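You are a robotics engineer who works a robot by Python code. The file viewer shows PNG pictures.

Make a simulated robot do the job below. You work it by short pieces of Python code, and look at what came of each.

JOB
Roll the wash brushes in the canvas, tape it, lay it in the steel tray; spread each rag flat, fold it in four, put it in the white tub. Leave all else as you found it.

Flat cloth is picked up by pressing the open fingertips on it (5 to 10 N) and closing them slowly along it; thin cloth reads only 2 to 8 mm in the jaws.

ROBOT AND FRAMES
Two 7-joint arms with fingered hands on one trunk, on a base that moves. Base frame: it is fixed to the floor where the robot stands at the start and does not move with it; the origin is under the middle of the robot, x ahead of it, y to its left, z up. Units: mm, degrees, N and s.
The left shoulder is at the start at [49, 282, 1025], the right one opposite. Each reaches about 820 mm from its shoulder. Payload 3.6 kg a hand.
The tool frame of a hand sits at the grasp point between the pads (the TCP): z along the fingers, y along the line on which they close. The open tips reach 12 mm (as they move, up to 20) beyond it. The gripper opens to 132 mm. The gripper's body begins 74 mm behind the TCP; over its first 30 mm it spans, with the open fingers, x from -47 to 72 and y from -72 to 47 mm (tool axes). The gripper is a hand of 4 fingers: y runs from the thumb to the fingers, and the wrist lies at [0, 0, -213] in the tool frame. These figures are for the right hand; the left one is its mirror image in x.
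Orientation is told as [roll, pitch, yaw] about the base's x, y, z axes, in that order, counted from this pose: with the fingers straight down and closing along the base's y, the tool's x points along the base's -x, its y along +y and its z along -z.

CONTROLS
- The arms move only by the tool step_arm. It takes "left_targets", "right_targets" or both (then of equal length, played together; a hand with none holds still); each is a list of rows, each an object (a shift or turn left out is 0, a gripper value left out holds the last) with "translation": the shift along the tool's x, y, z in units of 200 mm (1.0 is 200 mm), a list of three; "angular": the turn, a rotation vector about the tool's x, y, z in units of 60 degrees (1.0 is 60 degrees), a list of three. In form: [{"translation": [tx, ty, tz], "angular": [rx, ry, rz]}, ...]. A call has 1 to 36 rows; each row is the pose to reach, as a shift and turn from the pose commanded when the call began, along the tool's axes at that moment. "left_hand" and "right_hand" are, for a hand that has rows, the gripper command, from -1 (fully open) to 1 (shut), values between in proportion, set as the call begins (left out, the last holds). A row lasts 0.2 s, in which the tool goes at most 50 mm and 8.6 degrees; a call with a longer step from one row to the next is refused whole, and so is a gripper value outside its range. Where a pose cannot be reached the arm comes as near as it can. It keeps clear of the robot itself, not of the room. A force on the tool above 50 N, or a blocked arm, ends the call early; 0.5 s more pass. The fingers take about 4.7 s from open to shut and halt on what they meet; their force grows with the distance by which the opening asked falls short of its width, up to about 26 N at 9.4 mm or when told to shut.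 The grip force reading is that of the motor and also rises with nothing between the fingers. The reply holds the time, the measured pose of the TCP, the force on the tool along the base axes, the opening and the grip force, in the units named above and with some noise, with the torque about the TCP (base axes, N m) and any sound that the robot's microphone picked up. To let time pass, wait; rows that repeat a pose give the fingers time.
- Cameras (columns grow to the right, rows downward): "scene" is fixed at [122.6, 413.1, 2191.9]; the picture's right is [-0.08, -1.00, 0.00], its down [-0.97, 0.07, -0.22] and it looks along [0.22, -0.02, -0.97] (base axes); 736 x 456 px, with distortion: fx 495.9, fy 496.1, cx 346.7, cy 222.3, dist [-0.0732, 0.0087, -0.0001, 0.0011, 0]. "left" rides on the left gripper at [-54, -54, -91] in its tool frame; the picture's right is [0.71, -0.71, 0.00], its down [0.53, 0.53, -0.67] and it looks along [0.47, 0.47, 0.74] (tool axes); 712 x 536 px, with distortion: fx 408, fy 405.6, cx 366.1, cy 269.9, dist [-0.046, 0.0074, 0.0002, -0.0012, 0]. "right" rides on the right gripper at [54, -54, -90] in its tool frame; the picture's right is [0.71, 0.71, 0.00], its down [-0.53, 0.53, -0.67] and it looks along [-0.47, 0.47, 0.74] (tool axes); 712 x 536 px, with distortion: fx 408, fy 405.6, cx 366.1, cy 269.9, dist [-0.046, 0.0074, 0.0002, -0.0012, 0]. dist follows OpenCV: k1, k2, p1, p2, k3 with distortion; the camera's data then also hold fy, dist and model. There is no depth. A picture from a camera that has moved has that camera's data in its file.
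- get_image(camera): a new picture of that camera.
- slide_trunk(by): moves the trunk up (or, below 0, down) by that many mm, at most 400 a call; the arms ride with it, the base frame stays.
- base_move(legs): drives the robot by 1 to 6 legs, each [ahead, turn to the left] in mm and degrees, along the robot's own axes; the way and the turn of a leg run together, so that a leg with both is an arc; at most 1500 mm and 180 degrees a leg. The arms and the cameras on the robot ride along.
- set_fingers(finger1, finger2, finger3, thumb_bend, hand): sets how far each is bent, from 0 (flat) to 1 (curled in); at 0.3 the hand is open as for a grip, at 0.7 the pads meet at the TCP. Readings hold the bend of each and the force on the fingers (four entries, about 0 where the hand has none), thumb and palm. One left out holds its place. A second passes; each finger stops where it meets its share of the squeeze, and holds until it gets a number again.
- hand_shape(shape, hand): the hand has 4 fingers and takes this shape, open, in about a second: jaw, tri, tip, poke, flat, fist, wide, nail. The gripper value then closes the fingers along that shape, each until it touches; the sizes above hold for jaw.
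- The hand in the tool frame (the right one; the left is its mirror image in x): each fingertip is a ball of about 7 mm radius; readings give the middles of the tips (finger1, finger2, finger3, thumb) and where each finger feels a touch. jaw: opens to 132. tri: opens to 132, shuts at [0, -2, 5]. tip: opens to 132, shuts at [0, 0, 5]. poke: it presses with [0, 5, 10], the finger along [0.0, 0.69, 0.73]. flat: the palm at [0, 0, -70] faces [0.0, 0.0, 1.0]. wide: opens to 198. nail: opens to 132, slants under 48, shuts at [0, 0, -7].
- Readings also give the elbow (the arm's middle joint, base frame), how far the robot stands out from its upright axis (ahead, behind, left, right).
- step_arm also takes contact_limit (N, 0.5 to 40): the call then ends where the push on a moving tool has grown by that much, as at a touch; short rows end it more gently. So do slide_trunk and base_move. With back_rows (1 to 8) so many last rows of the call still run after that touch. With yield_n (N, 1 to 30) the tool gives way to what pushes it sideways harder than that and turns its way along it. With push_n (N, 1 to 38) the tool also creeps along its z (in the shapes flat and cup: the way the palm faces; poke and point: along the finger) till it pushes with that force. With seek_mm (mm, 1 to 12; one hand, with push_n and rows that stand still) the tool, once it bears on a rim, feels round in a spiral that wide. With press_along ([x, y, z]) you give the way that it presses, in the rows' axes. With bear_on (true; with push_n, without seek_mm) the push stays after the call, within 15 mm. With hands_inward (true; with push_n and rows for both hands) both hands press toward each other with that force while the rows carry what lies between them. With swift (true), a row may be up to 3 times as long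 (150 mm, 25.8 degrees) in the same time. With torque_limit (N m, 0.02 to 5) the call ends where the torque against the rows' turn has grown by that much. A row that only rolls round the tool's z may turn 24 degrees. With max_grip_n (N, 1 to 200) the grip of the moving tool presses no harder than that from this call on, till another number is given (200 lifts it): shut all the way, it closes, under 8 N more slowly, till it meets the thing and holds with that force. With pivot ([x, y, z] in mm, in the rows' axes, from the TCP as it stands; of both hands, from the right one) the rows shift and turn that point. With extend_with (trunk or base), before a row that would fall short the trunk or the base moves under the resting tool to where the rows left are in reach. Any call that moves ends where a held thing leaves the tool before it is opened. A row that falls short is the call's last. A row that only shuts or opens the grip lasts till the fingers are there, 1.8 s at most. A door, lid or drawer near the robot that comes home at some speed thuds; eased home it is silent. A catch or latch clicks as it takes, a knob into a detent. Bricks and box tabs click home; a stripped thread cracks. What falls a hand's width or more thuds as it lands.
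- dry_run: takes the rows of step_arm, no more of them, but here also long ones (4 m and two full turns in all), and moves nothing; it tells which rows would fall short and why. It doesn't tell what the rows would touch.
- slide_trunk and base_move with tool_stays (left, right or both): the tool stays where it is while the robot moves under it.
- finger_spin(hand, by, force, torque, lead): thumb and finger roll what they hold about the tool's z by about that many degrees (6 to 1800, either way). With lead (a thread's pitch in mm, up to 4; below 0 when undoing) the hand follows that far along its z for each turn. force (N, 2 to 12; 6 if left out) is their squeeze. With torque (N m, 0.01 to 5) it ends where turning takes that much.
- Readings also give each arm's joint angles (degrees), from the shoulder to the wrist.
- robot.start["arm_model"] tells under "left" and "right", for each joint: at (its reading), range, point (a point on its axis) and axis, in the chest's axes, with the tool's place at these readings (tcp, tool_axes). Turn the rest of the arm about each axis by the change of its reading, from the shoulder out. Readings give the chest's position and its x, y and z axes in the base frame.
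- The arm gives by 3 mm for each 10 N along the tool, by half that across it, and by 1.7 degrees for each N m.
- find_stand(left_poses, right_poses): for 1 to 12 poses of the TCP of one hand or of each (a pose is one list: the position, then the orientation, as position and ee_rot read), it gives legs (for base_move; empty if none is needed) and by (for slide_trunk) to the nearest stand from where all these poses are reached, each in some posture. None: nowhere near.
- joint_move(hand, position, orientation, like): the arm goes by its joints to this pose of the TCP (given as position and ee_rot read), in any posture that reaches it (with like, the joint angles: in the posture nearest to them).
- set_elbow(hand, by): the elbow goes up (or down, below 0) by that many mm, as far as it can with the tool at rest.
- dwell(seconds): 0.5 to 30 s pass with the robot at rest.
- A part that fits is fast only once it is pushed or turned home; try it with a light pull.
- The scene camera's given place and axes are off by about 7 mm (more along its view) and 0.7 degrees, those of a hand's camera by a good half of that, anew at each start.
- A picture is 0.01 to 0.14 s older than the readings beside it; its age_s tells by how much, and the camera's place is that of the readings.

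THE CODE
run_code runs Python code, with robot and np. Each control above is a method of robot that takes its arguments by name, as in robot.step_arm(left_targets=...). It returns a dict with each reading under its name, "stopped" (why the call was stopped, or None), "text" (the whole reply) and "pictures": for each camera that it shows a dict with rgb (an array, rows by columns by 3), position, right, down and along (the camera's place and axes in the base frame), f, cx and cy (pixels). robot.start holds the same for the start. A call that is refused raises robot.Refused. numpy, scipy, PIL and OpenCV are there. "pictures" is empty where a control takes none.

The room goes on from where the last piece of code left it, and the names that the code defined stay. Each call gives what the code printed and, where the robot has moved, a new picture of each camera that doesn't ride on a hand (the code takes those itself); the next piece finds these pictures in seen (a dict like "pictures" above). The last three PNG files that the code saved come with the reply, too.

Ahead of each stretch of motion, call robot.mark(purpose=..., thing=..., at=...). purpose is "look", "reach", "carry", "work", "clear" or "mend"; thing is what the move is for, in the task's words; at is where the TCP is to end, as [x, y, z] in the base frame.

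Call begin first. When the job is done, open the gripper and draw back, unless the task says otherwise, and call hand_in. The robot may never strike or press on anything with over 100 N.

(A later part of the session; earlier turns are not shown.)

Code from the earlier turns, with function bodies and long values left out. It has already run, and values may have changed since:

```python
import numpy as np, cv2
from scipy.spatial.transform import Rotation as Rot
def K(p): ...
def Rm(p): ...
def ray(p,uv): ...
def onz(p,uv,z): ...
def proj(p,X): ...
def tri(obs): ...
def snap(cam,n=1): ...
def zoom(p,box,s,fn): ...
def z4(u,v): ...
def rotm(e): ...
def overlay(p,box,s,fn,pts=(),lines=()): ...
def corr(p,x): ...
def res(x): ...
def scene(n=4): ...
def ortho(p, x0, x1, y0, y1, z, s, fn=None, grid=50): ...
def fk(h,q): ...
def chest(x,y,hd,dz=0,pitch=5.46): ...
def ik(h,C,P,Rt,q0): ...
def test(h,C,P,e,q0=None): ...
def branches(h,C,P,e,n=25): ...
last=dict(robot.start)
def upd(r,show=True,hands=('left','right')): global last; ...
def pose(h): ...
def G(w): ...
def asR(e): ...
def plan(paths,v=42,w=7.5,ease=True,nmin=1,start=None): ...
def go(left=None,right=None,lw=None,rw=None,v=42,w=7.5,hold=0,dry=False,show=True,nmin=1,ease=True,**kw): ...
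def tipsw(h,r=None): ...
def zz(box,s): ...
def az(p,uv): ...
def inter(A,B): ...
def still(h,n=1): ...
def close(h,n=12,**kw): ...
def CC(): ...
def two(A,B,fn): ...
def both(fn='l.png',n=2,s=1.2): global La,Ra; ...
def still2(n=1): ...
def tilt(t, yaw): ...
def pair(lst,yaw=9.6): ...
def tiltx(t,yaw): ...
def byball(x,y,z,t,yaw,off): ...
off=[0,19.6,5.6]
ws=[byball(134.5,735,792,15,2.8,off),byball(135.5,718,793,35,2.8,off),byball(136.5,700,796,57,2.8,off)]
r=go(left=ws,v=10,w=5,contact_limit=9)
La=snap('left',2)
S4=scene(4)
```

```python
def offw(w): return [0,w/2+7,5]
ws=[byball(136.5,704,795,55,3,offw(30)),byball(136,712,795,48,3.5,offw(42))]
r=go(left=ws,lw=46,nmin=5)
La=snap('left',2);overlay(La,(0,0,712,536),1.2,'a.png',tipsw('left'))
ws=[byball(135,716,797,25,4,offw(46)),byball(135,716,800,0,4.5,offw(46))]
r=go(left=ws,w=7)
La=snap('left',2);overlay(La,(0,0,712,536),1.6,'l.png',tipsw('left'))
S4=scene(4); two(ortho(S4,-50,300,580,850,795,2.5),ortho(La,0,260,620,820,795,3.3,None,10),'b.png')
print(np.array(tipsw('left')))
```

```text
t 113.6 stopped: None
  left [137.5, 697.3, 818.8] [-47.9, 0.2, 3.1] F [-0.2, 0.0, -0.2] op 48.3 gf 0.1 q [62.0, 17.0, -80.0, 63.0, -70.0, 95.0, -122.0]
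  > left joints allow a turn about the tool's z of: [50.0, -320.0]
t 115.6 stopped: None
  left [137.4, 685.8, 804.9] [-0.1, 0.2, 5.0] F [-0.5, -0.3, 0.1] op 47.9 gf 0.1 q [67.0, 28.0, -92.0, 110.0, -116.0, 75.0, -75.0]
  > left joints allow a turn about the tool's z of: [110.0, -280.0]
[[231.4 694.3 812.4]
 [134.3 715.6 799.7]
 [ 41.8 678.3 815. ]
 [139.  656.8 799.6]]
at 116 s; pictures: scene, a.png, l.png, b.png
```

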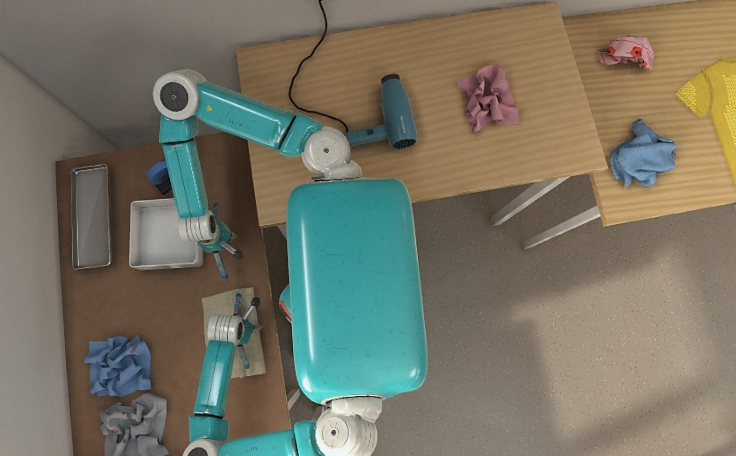

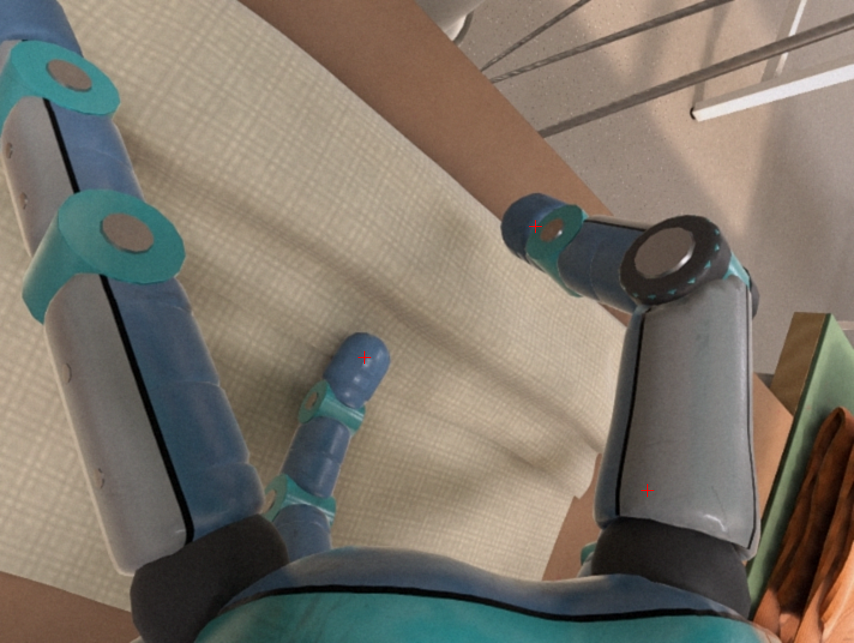

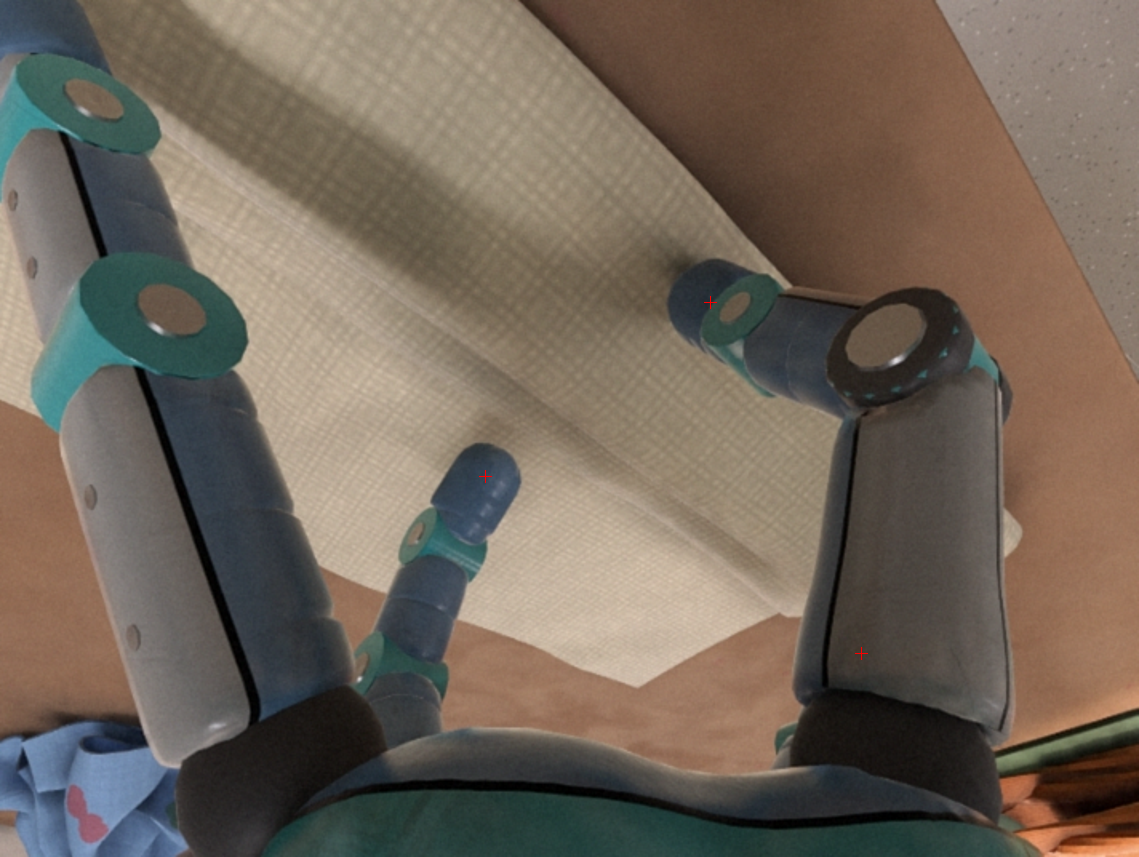

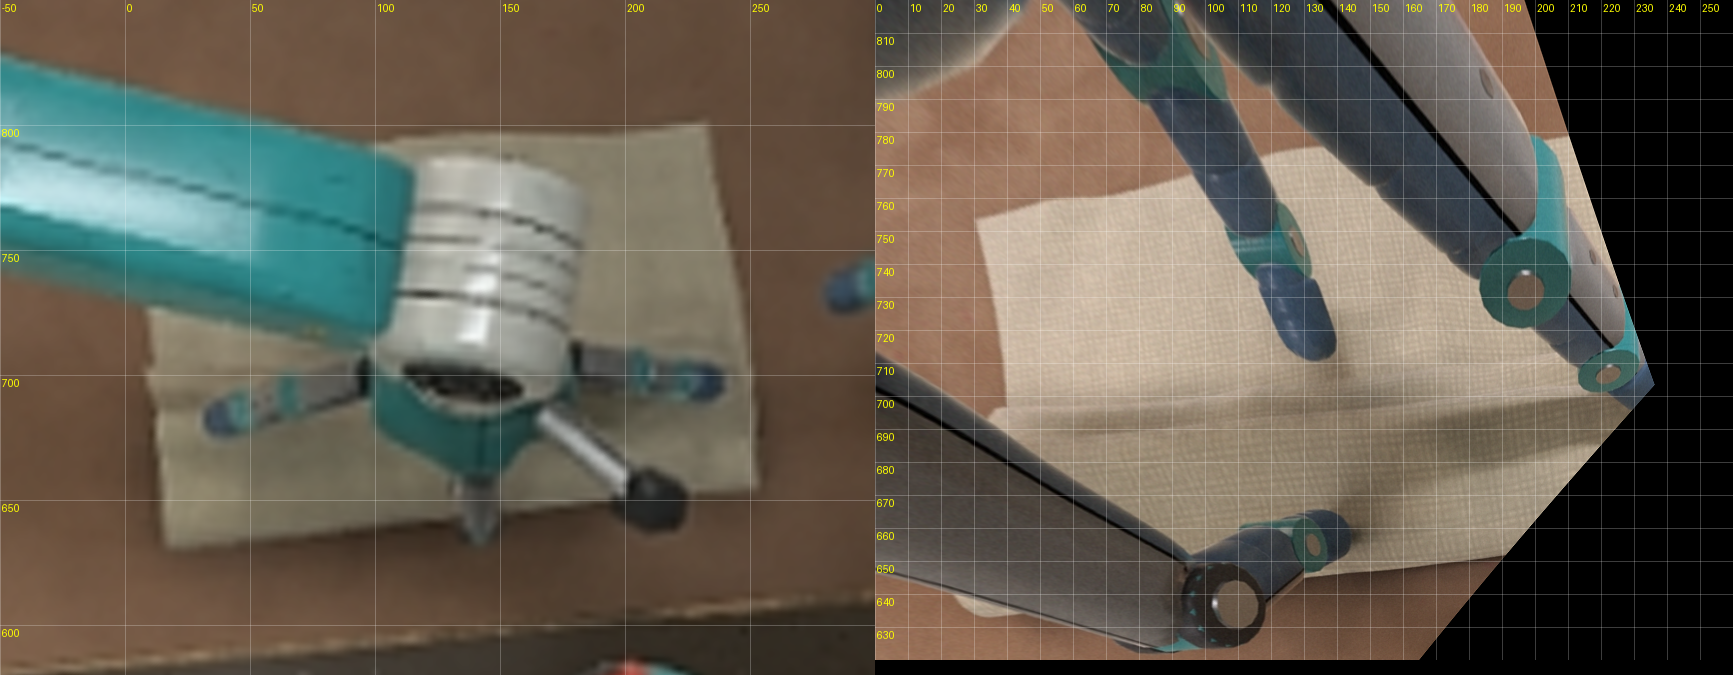

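```python
robot.mark(purpose='work',thing='roll the brushes in the canvas',at=[137,720,812])
r=go(left=[([137,680,810],[0,0,5.5]),([137,671.5,806],[0,0,6]),([137,671.5,792.5],)],lw=62,v=7,contact_limit=7)
print(r['left_finger forces'])
r=close('left',12); print(r['left_finger forces'],np.array(tipsw('left')))
La=snap('left',2);overlay(La,(0,0,712,536),1.2,'a.png',tipsw('left'))
S4=scene(4); ortho(S4,-50,300,580,850,795,2.5,'b.png')
```

```text
t 117.3 stopped: None
  left [136.6, 671.2, 793.2] [-0.3, -0.2, 5.5] F [-0.5, -0.1, 2.4] op 62.3 gf 0.1 q [66.0, 27.0, -93.0, 111.0, -119.0, 75.0, -72.0]
  > left joints allow a turn about the tool's z of: [120.0, -290.0]
[0.1, 0.0, 0.0, 0.0, 0.1, 0.1]
t 120.0 stopped: None
  left [137.1, 670.4, 794.6] [-0.3, -0.3, 5.4] F [-0.4, -0.6, 4.9] op 30.4 gf 12.3 q [66.0, 27.0, -93.0, 111.0, -119.0, 75.0, -72.0]
  > left joints allow a turn about the tool's z of: [120.0, -290.0]
[0.0, 6.1, 0.9, 0.1, 3.1, 0.1] [[228.3 679.1 799.9]
 [134.4 696.3 789.2]
 [ 49.7 662.4 797.3]
 [138.3 652.2 790. ]]
at 121 s; pictures: scene, a.png, b.png
```

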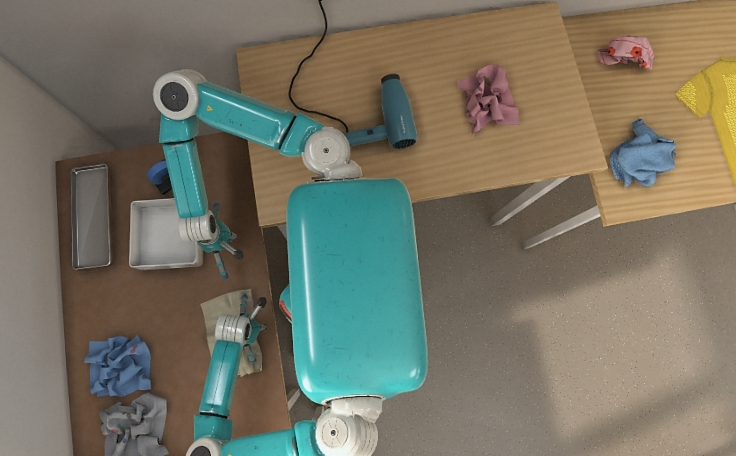

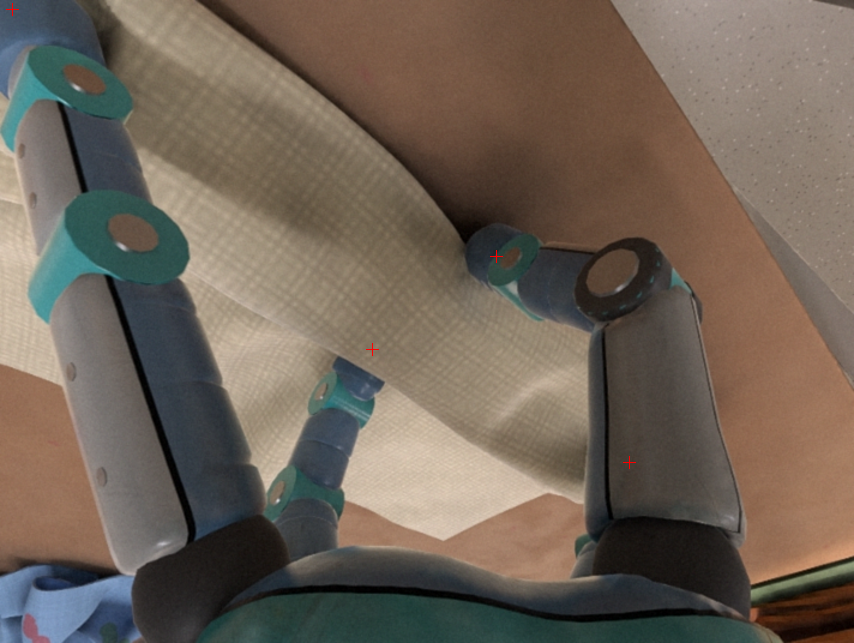

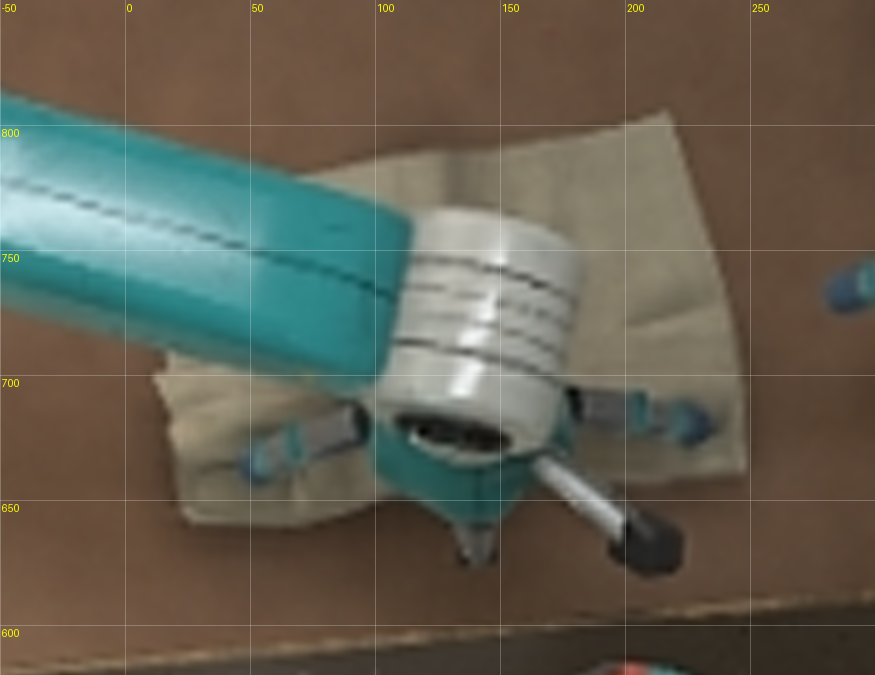

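```python
off=np.array(last['left_fingertips'][1]); print(off,last['left_fingertips'][3])
ws=[byball(134.4,696,791,15,5.6,off),byball(134.4,695,791.5,32,5.6,off),byball(134.4,694,792,50,5.6,off)]
r=go(left=ws,v=10,w=5,contact_limit=9); print(r['left_finger forces'],np.array(tipsw('left')))
La=snap('left',2);overlay(La,(0,0,712,536),1.6,'l.png',tipsw('left'))
S4=scene(4); ortho(S4,-50,300,580,900,790,3,'b.png')
```

```text
[ 0.3 26.1  5.3] [0.5, -18.2, 4.7]
t 123.8 stopped: None
  left [135.9, 681.6, 814.1] [-49.8, 0.1, 6.0] F [-0.1, -0.3, -0.1] op 11.5 gf 12.3 q [61.0, 19.0, -80.0, 66.0, -68.0, 93.0, -120.0]
  > left joints allow a turn about the tool's z of: [50.0, -320.0]
[0.0, 0.2, 0.1, 0.1, 0.0, 0.0] [[211.4 686.8 811.6]
 [135.5 686.2 804.5]
 [ 61.3 670.4 811.7]
 [136.5 678.7 815.6]]
at 124 s; pictures: scene, l.png, b.png
```

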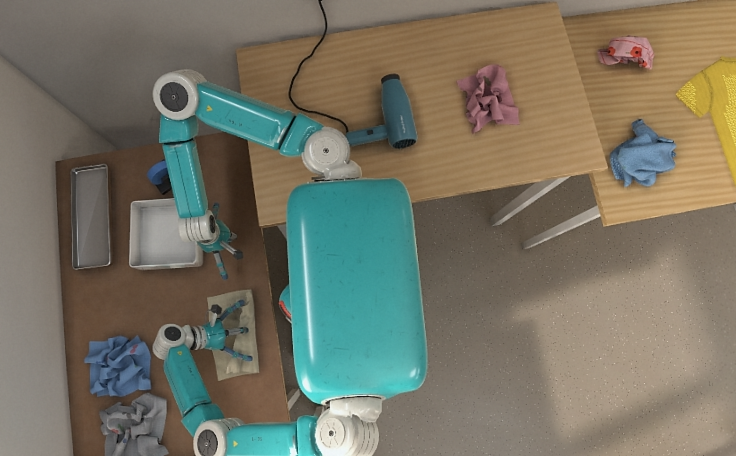

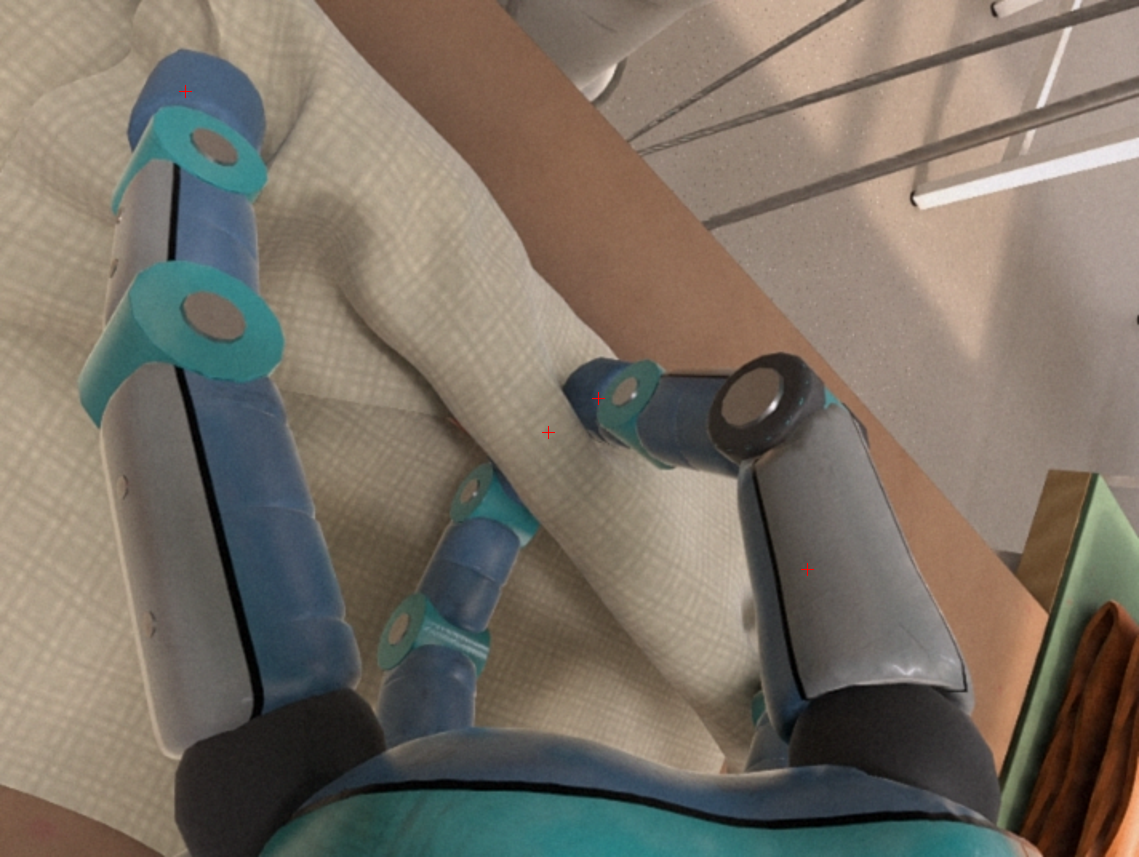

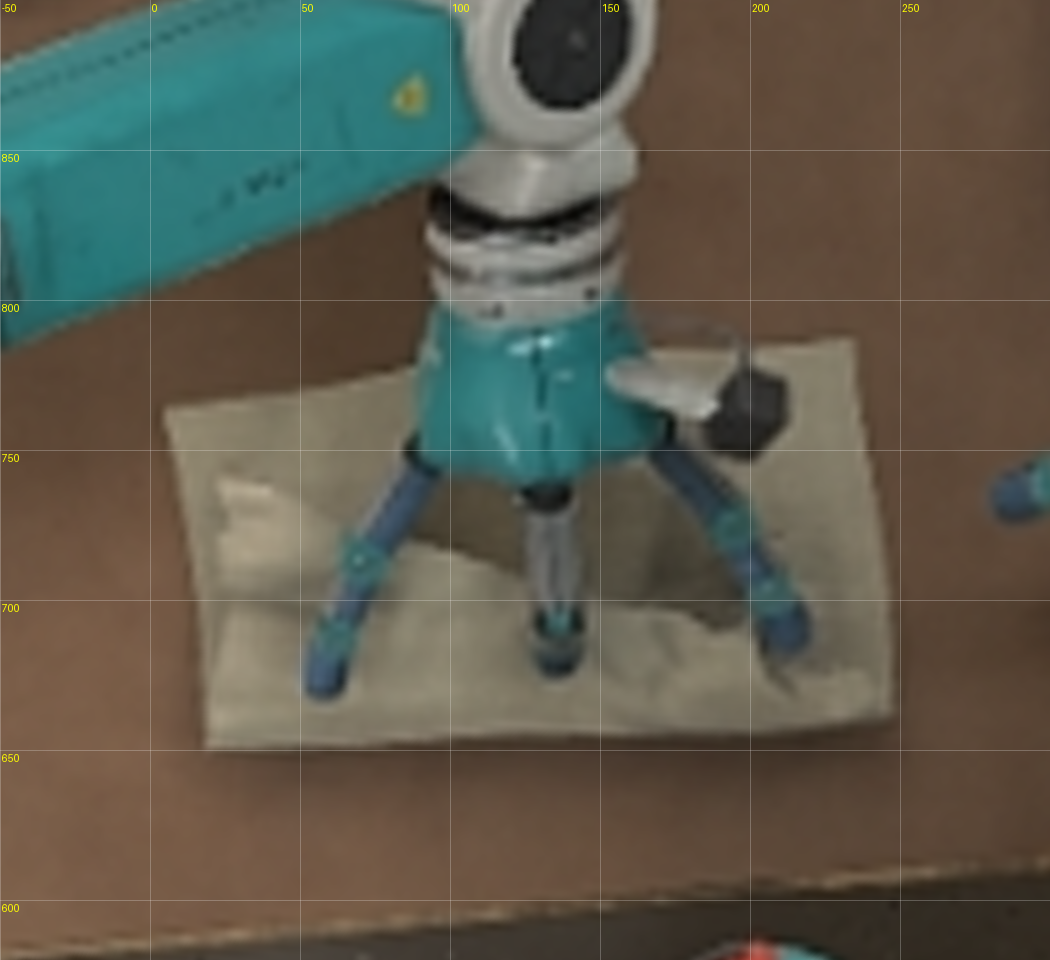

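```python
robot.mark(purpose='mend',thing='canvas bundle with the brushes',at=[60,690,900])
r=go(left=[([136,678,804],tiltx(25,5.6)),([136,675,798],tiltx(5,5.6))],w=7,contact_limit=6)
La=snap('left',2);overlay(La,(0,0,712,536),1.2,'a.png',tipsw('left'))
r=go(left=[([136,675,800],tiltx(0,5.6))],lw=55,nmin=7)
r=go(left=[([136,675,830],),([120,680,880],)],v=25)
La=snap('left',2);overlay(La,(0,0,712,536),1.6,'l.png',tipsw('left'))
S4=scene(4); two(ortho(S4,-50,300,580,850,790,2.5),ortho(La,-20,280,600,830,790,3,None,10),'b.png')
```

```text
t 125.8 stopped: stopped in row 7 (left hand): the force on the tool changed by as much as was asked; the commanded pose now lies on the row's line, as far along as the tool got
  left [136.3, 678.0, 803.0] [-17.8, 0.1, 5.6] F [-0.4, -0.2, 0.4] op 8.8 gf 12.2 q [66.0, 28.0, -88.0, 99.0, -95.0, 74.0, -92.0]
  > left joints allow a turn about the tool's z of: [80.0, -280.0]
  > stopped in row 7 (left hand): the force on the tool changed by as much as was asked; the commanded pose now lies on the row's line, as far along as the tool got
t 128.3 stopped: None
  left [136.0, 674.7, 800.6] [-0.4, -0.1, 5.7] F [0.0, -0.2, 1.4] op 56.3 gf 0.0 q [68.0, 28.0, -94.0, 111.0, -117.0, 74.0, -72.0]
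  > left joints allow a turn about the tool's z of: [110.0, -280.0]
t 129.7 stopped: None
  left [120.1, 679.0, 879.7] [-0.3, -0.1, 5.6] F [0.0, -0.4, 0.4] op 56.3 gf 0.1 q [75.0, 34.0, -88.0, 121.0, -108.0, 79.0, -71.0]
  > left joints allow a turn about the tool's z of: [100.0, -260.0]
at 130 s; pictures: scene, a.png, l.png, b.png
```

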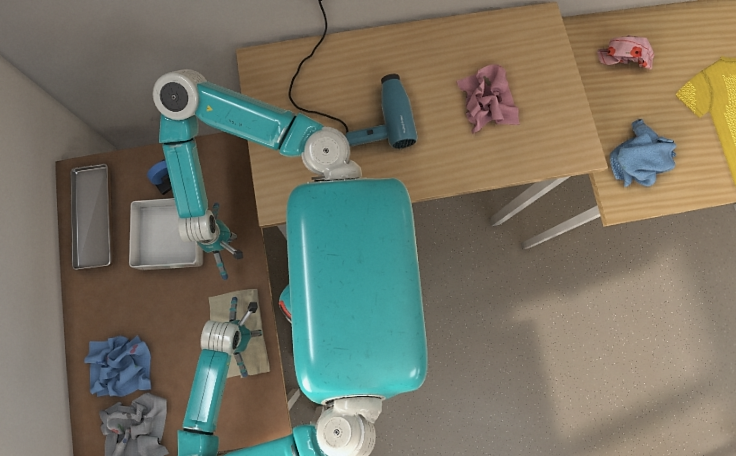

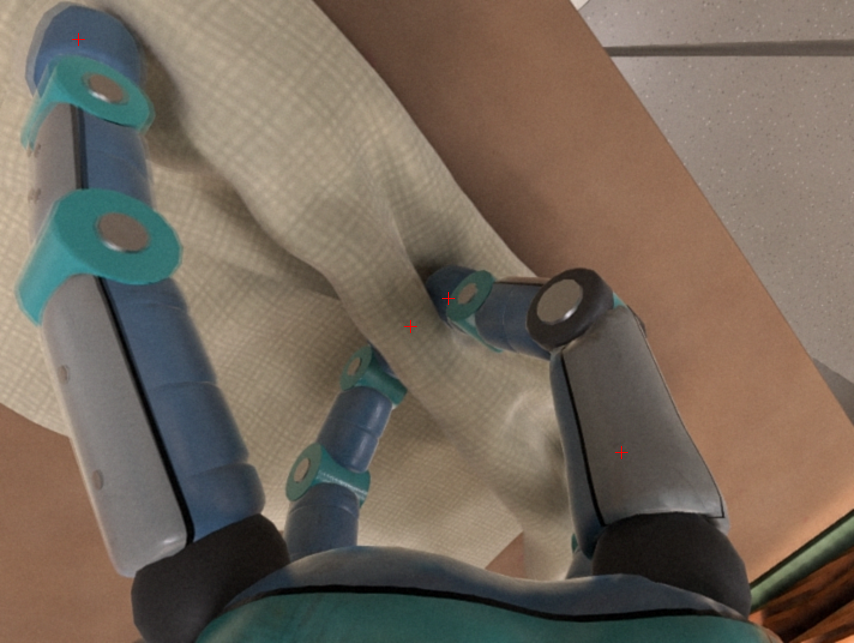

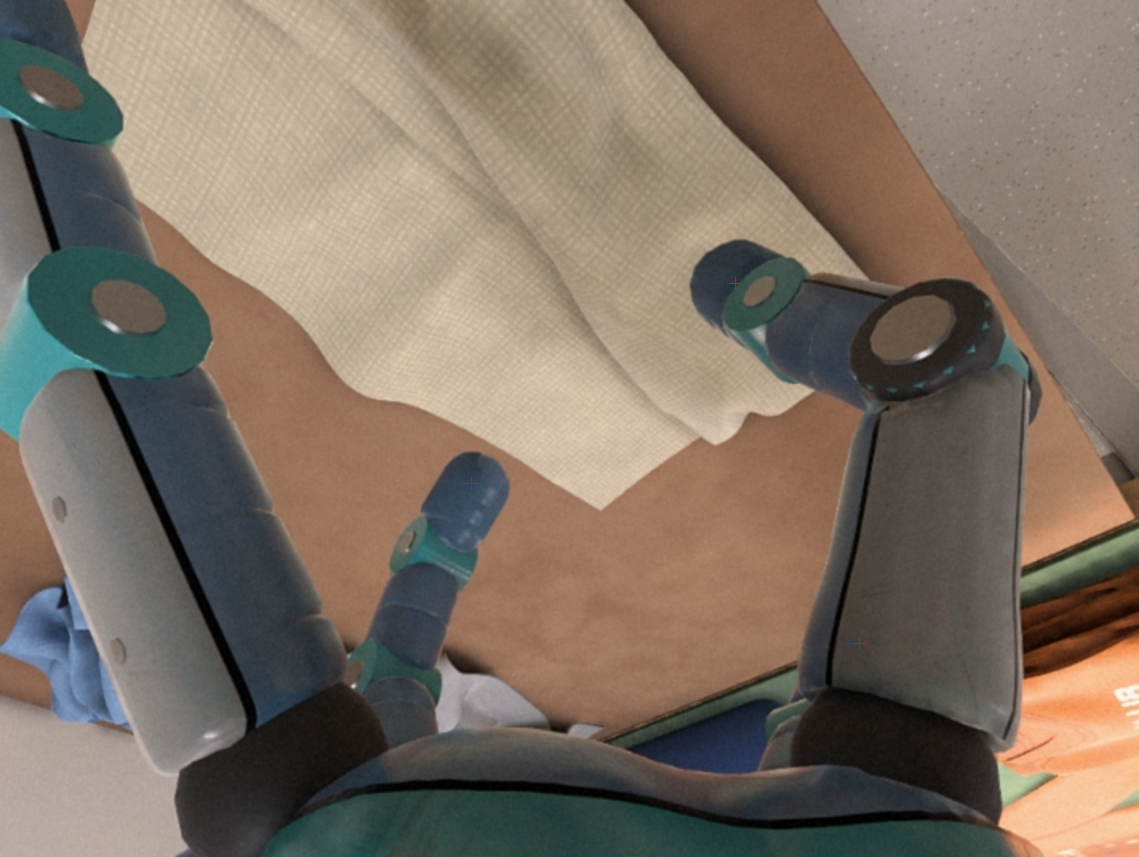

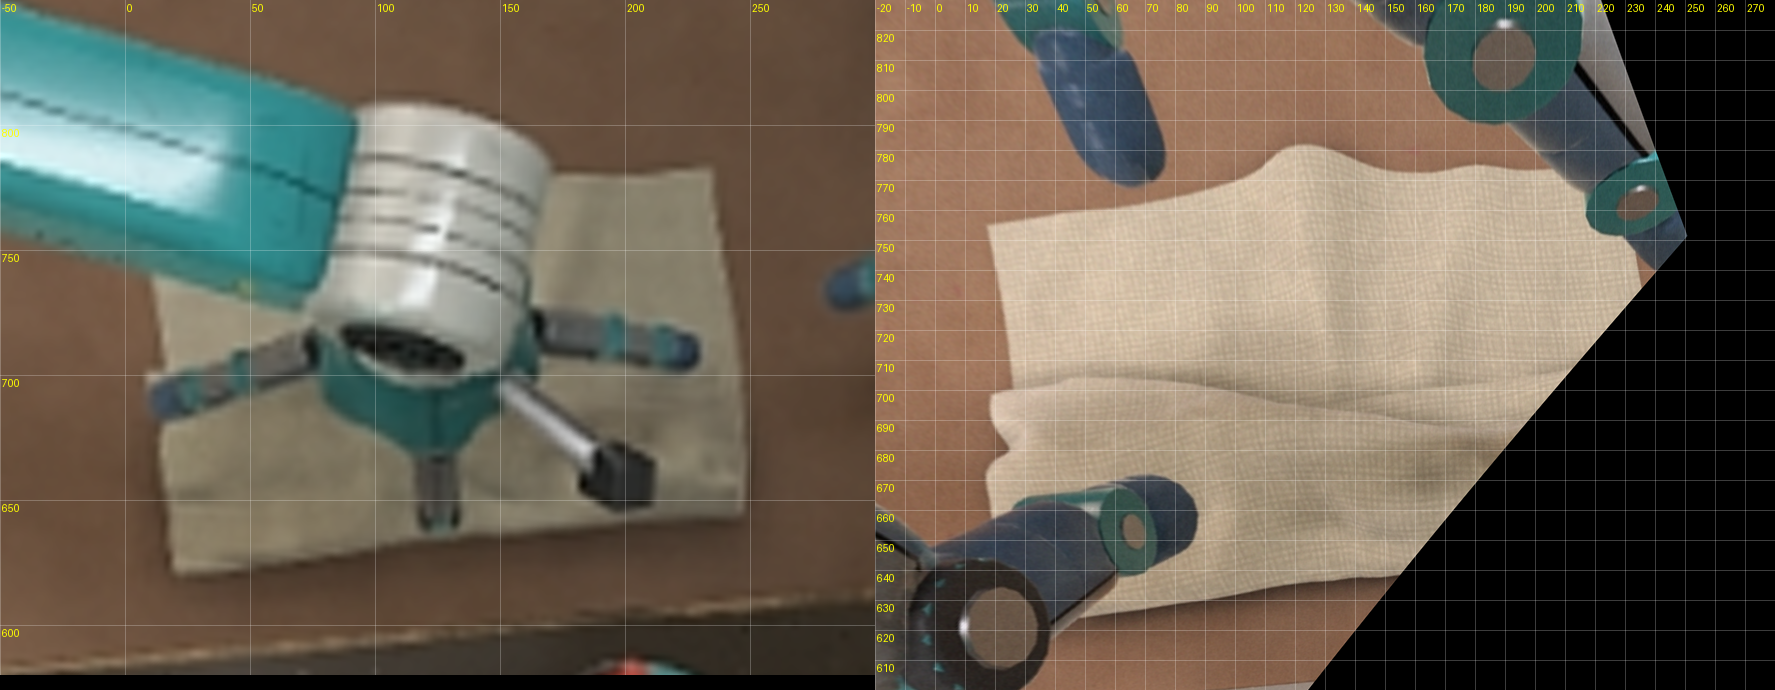

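```python
robot.mark(purpose='mend',thing='skew brush under the flap',at=[76,648,795])
r=go(left=[([78,666,830],[0,0,5]),([75,666,808],),([75,666,795],)],lw=85,v=14,contact_limit=5)
La=snap('left',2);overlay(La,(0,0,712,536),1.2,'a.png',tipsw('left'))
print(np.array(tipsw('left')),last['left_finger forces'])
```

```text
t 134.4 stopped: None
  left [75.3, 667.3, 796.0] [0.1, -0.3, 4.9] F [-0.4, 0.1, 3.2] op 84.3 gf 0.1 q [65.0, 38.0, -96.0, 119.0, -122.0, 72.0, -74.0]
  > left joints allow a turn about the tool's z of: [150.0, -290.0]
[[175.1 675.6 809.5]
 [ 71.1 716.7 791.1]
 [-19.  659.3 803.3]
 [ 79.1 618.2 790.3]] [0.5, 0.1, 0.0, 0.0, 0.1, 0.0]
at 134 s; pictures: scene, a.png
```

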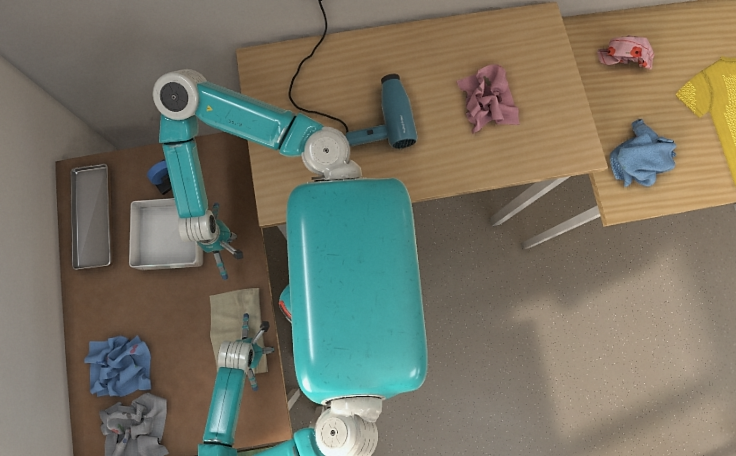

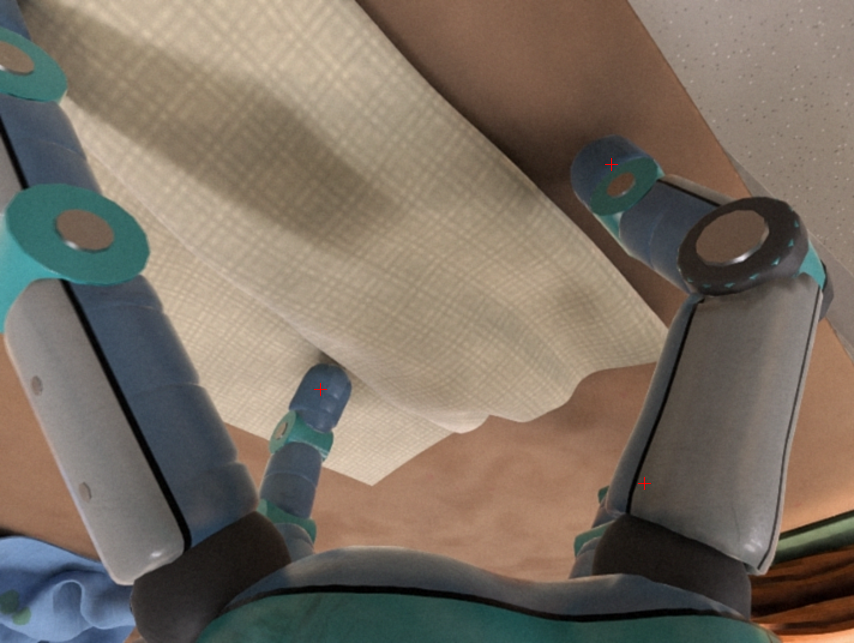

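```python
print(last['left_bend'])
r=upd(robot.set_fingers(hand='left',finger1=0.0,finger2=0.66),hands=('left',)); print(r['left_bend'],r['left_fingertips'],r['left_finger forces'],np.array(tipsw('left')))
La=snap('left',2);overlay(La,(0,0,712,536),1.6,'a.png',tipsw('left'))
S4=scene(4); ortho(S4,-50,300,580,850,790,3,'b.png')
```

```text
[0.0, 0.44, 0.06, 0.45]
t 135.8 stopped: None
  left [74.6, 667.1, 795.7] [0.2, 0.0, 4.9] F [0.1, 0.7, 3.1] op 98.3 gf 0.2 q [65.0, 38.0, -96.0, 119.0, -122.0, 72.0, -74.0]
[0.0, 0.5, 0.06, 0.45] [[-99.9, 0.6, -14.0], [0.2, 39.8, 8.5], [94.6, 0.1, -7.8], [0.4, -49.3, 5.6]] [0.2, 0.0, 0.0, 0.0, 0.0, 0.1] [[174.1 676.2 809.7]
 [ 71.  706.8 787.3]
 [-19.7 659.1 803.5]
 [ 78.4 618.  789.9]]
at 137 s; pictures: scene, a.png, b.png
```

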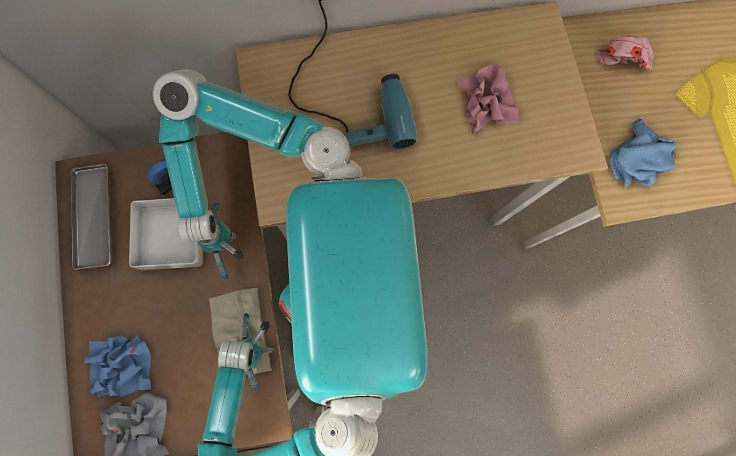

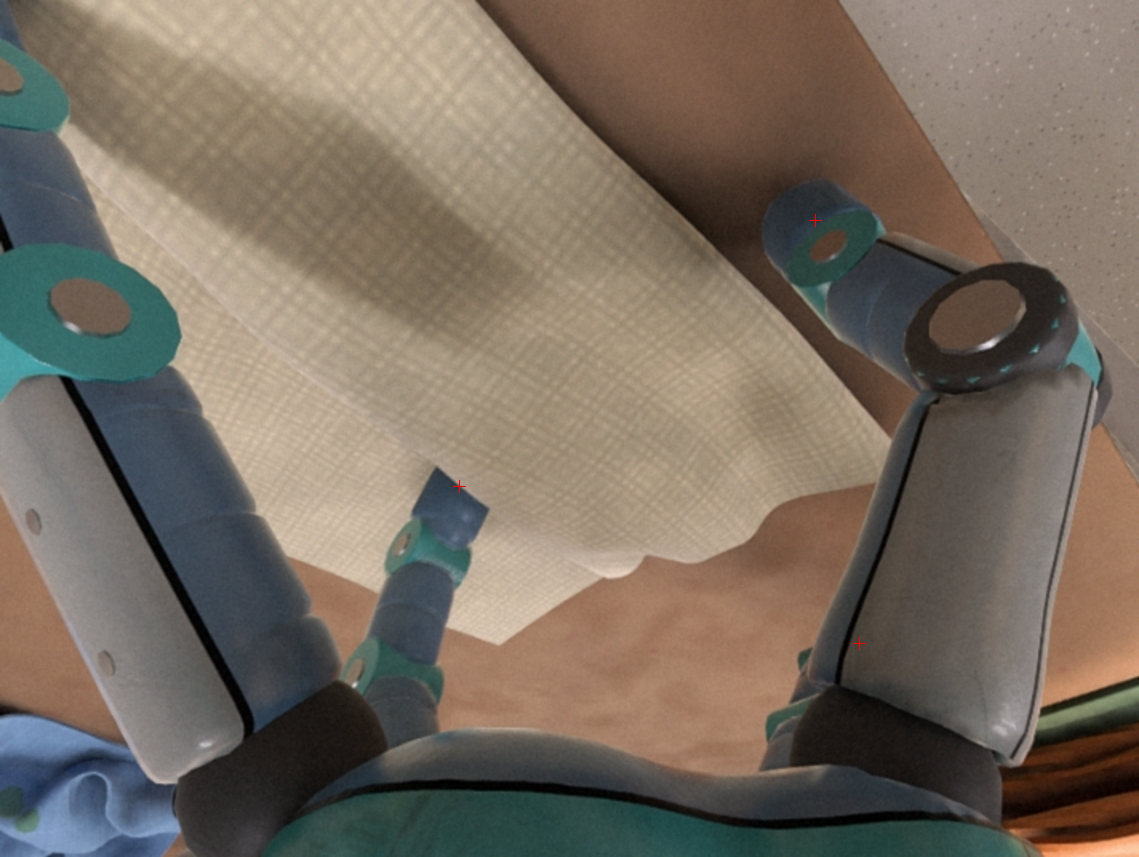

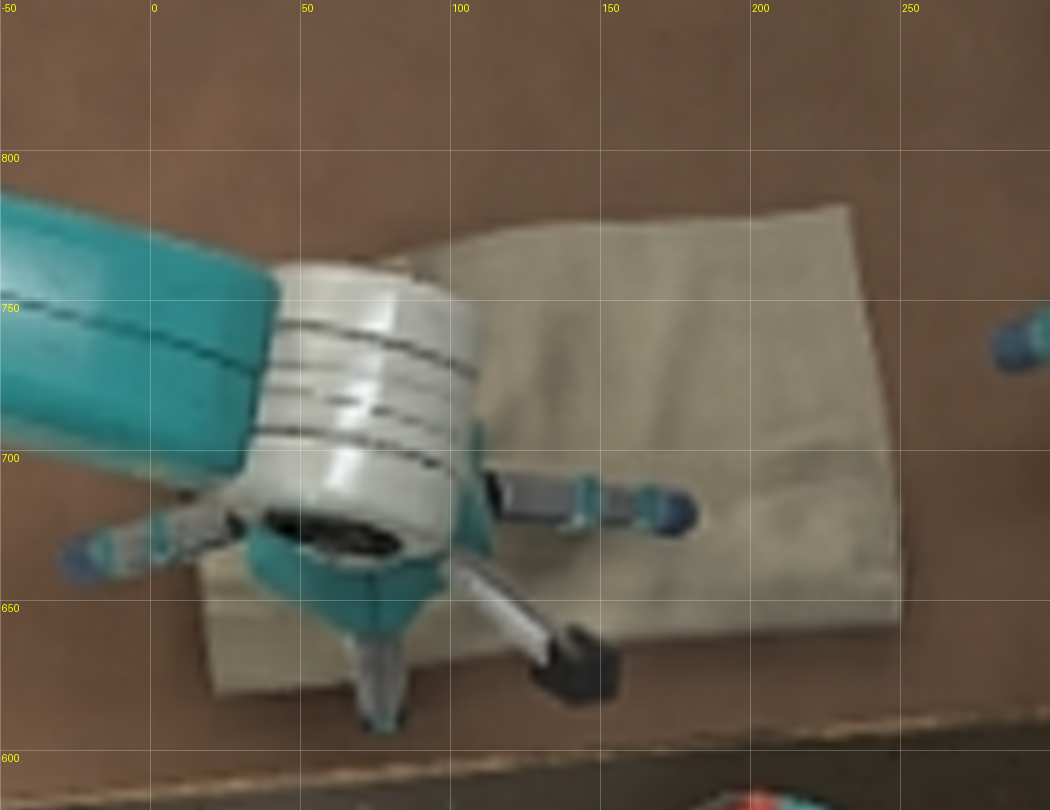

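```python
r=go(left=[([75,665,796.5],[0,-5,5]),([76.5,648,795],[0,-5,5])],lw=42,v=3,w=3,ease=False)
print(r['left_bend'],r['left_fingertips'],r['left_finger forces'],np.array(tipsw('left')))
La=snap('left',2);overlay(La,(0,0,712,536),1.6,'a.png',tipsw('left'))
S4=scene(4); ortho(S4,-50,300,580,850,790,3,'b.png')
```

```text
t 139.9 stopped: None
  left [76.6, 647.6, 794.0] [-0.2, -4.8, 5.0] F [-0.2, -0.4, 0.3] op 36.4 gf 0.3 q [62.0, 41.0, -96.0, 124.0, -127.0, 69.0, -72.0]
  > left joints allow a turn about the tool's z of: [170.0, -300.0]
[0.1, 0.65, 0.1, 0.54] [[-92.0, 0.1, -5.8], [-0.4, 16.0, 3.7], [91.6, -0.4, -5.3], [0.0, -30.1, 5.7]] [0.0, 0.1, 0.0, 0.0, 0.1, 0.0] [[167.4 655.7 807.5]
 [ 75.9 663.6 790.3]
 [-14.7 639.2 791.6]
 [ 79.7 617.6 788.4]]
at 140 s; pictures: scene, a.png, b.png
```

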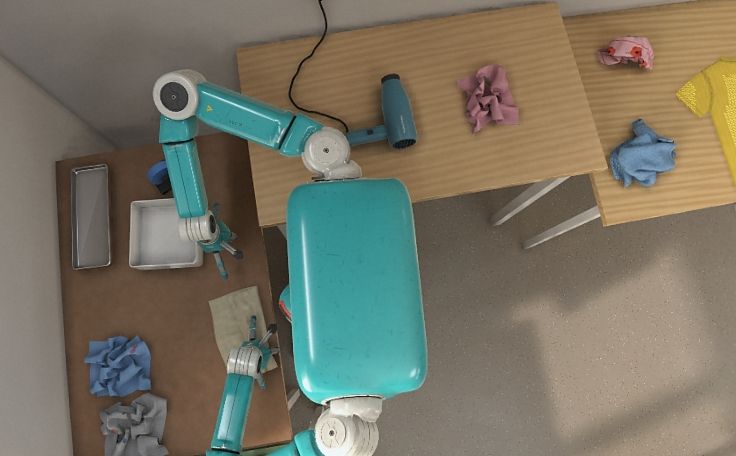

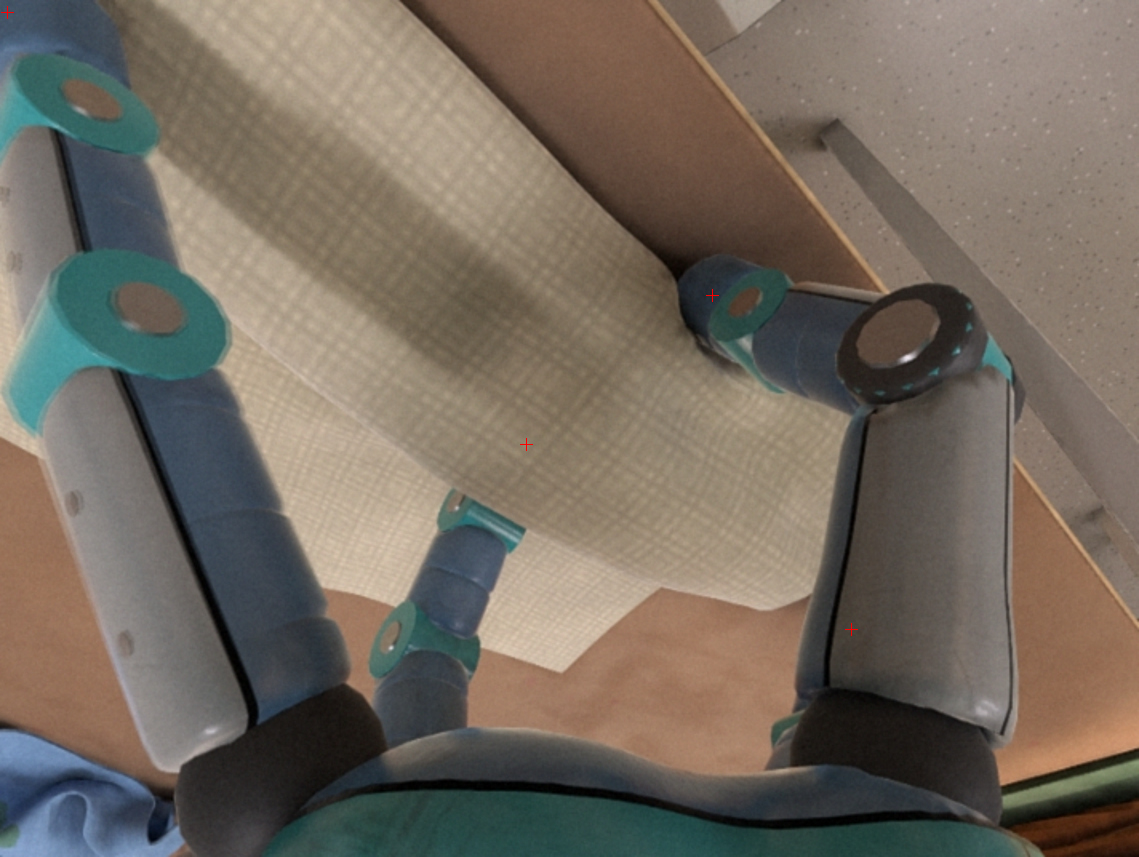

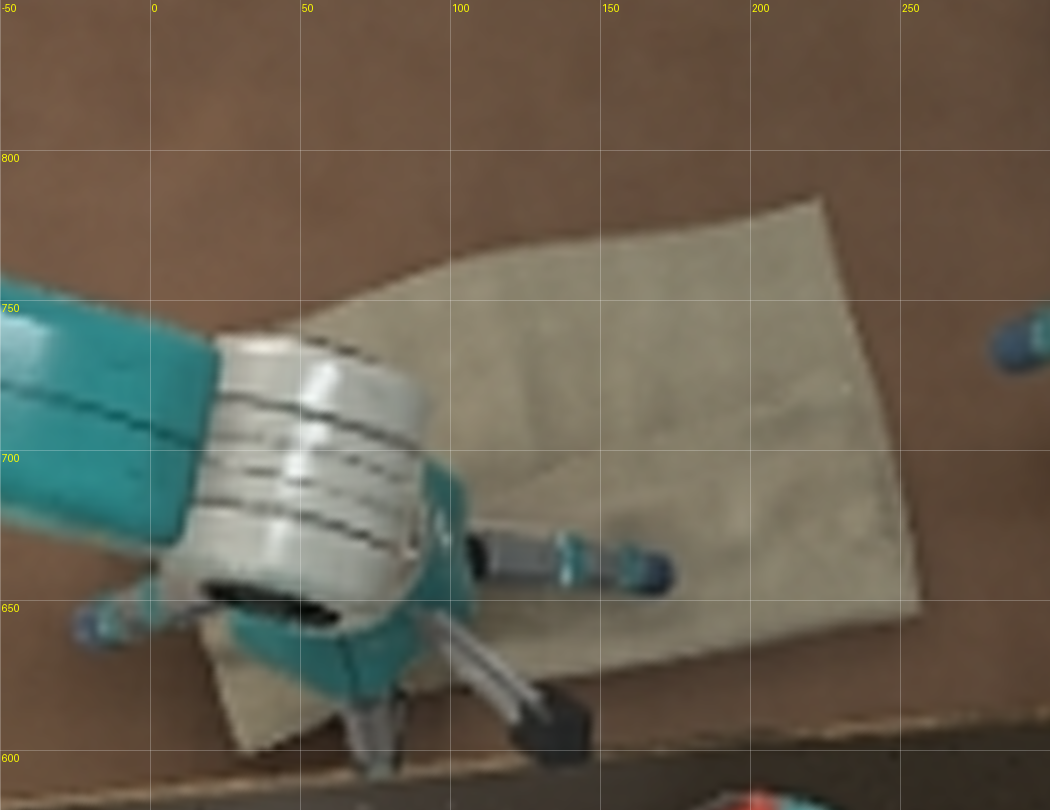

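```python
r=go(left=[([75.5,660,797],[0,-5,5]),([75,664,799],[0,-5,5])],lw=76,v=3,ease=False,hold=1)
robot.mark(purpose='reach',thing='canvas far corners',at=[15,715,800])
r=go(left=[([75,666,830],[0,-2,7]),([40,700,865],[0,0,14])],v=25)
La=snap('left',2);overlay(La,(0,0,712,536),1.4,'l.png',tipsw('left'))
S4=scene(6); ortho(S4,-50,300,570,850,790,4,'b.png')
```

```text
t 141.7 stopped: None
  left [75.6, 664.2, 799.2] [0.3, -5.0, 5.0] F [0.0, -0.9, 0.1] op 75.9 gf 0.1 q [63.0, 41.0, -95.0, 122.0, -125.0, 68.0, -74.0]
  > left joints allow a turn about the tool's z of: [170.0, -300.0]
t 143.2 stopped: None
  left [39.2, 700.7, 864.9] [-0.3, -0.1, 14.2] F [0.4, -0.4, 0.3] op 75.9 gf 0.1 q [70.0, 49.0, -89.0, 124.0, -110.0, 74.0, -73.0]
  > left joints allow a turn about the tool's z of: [110.0, -270.0]
at 143 s; pictures: scene, l.png, b.png
```

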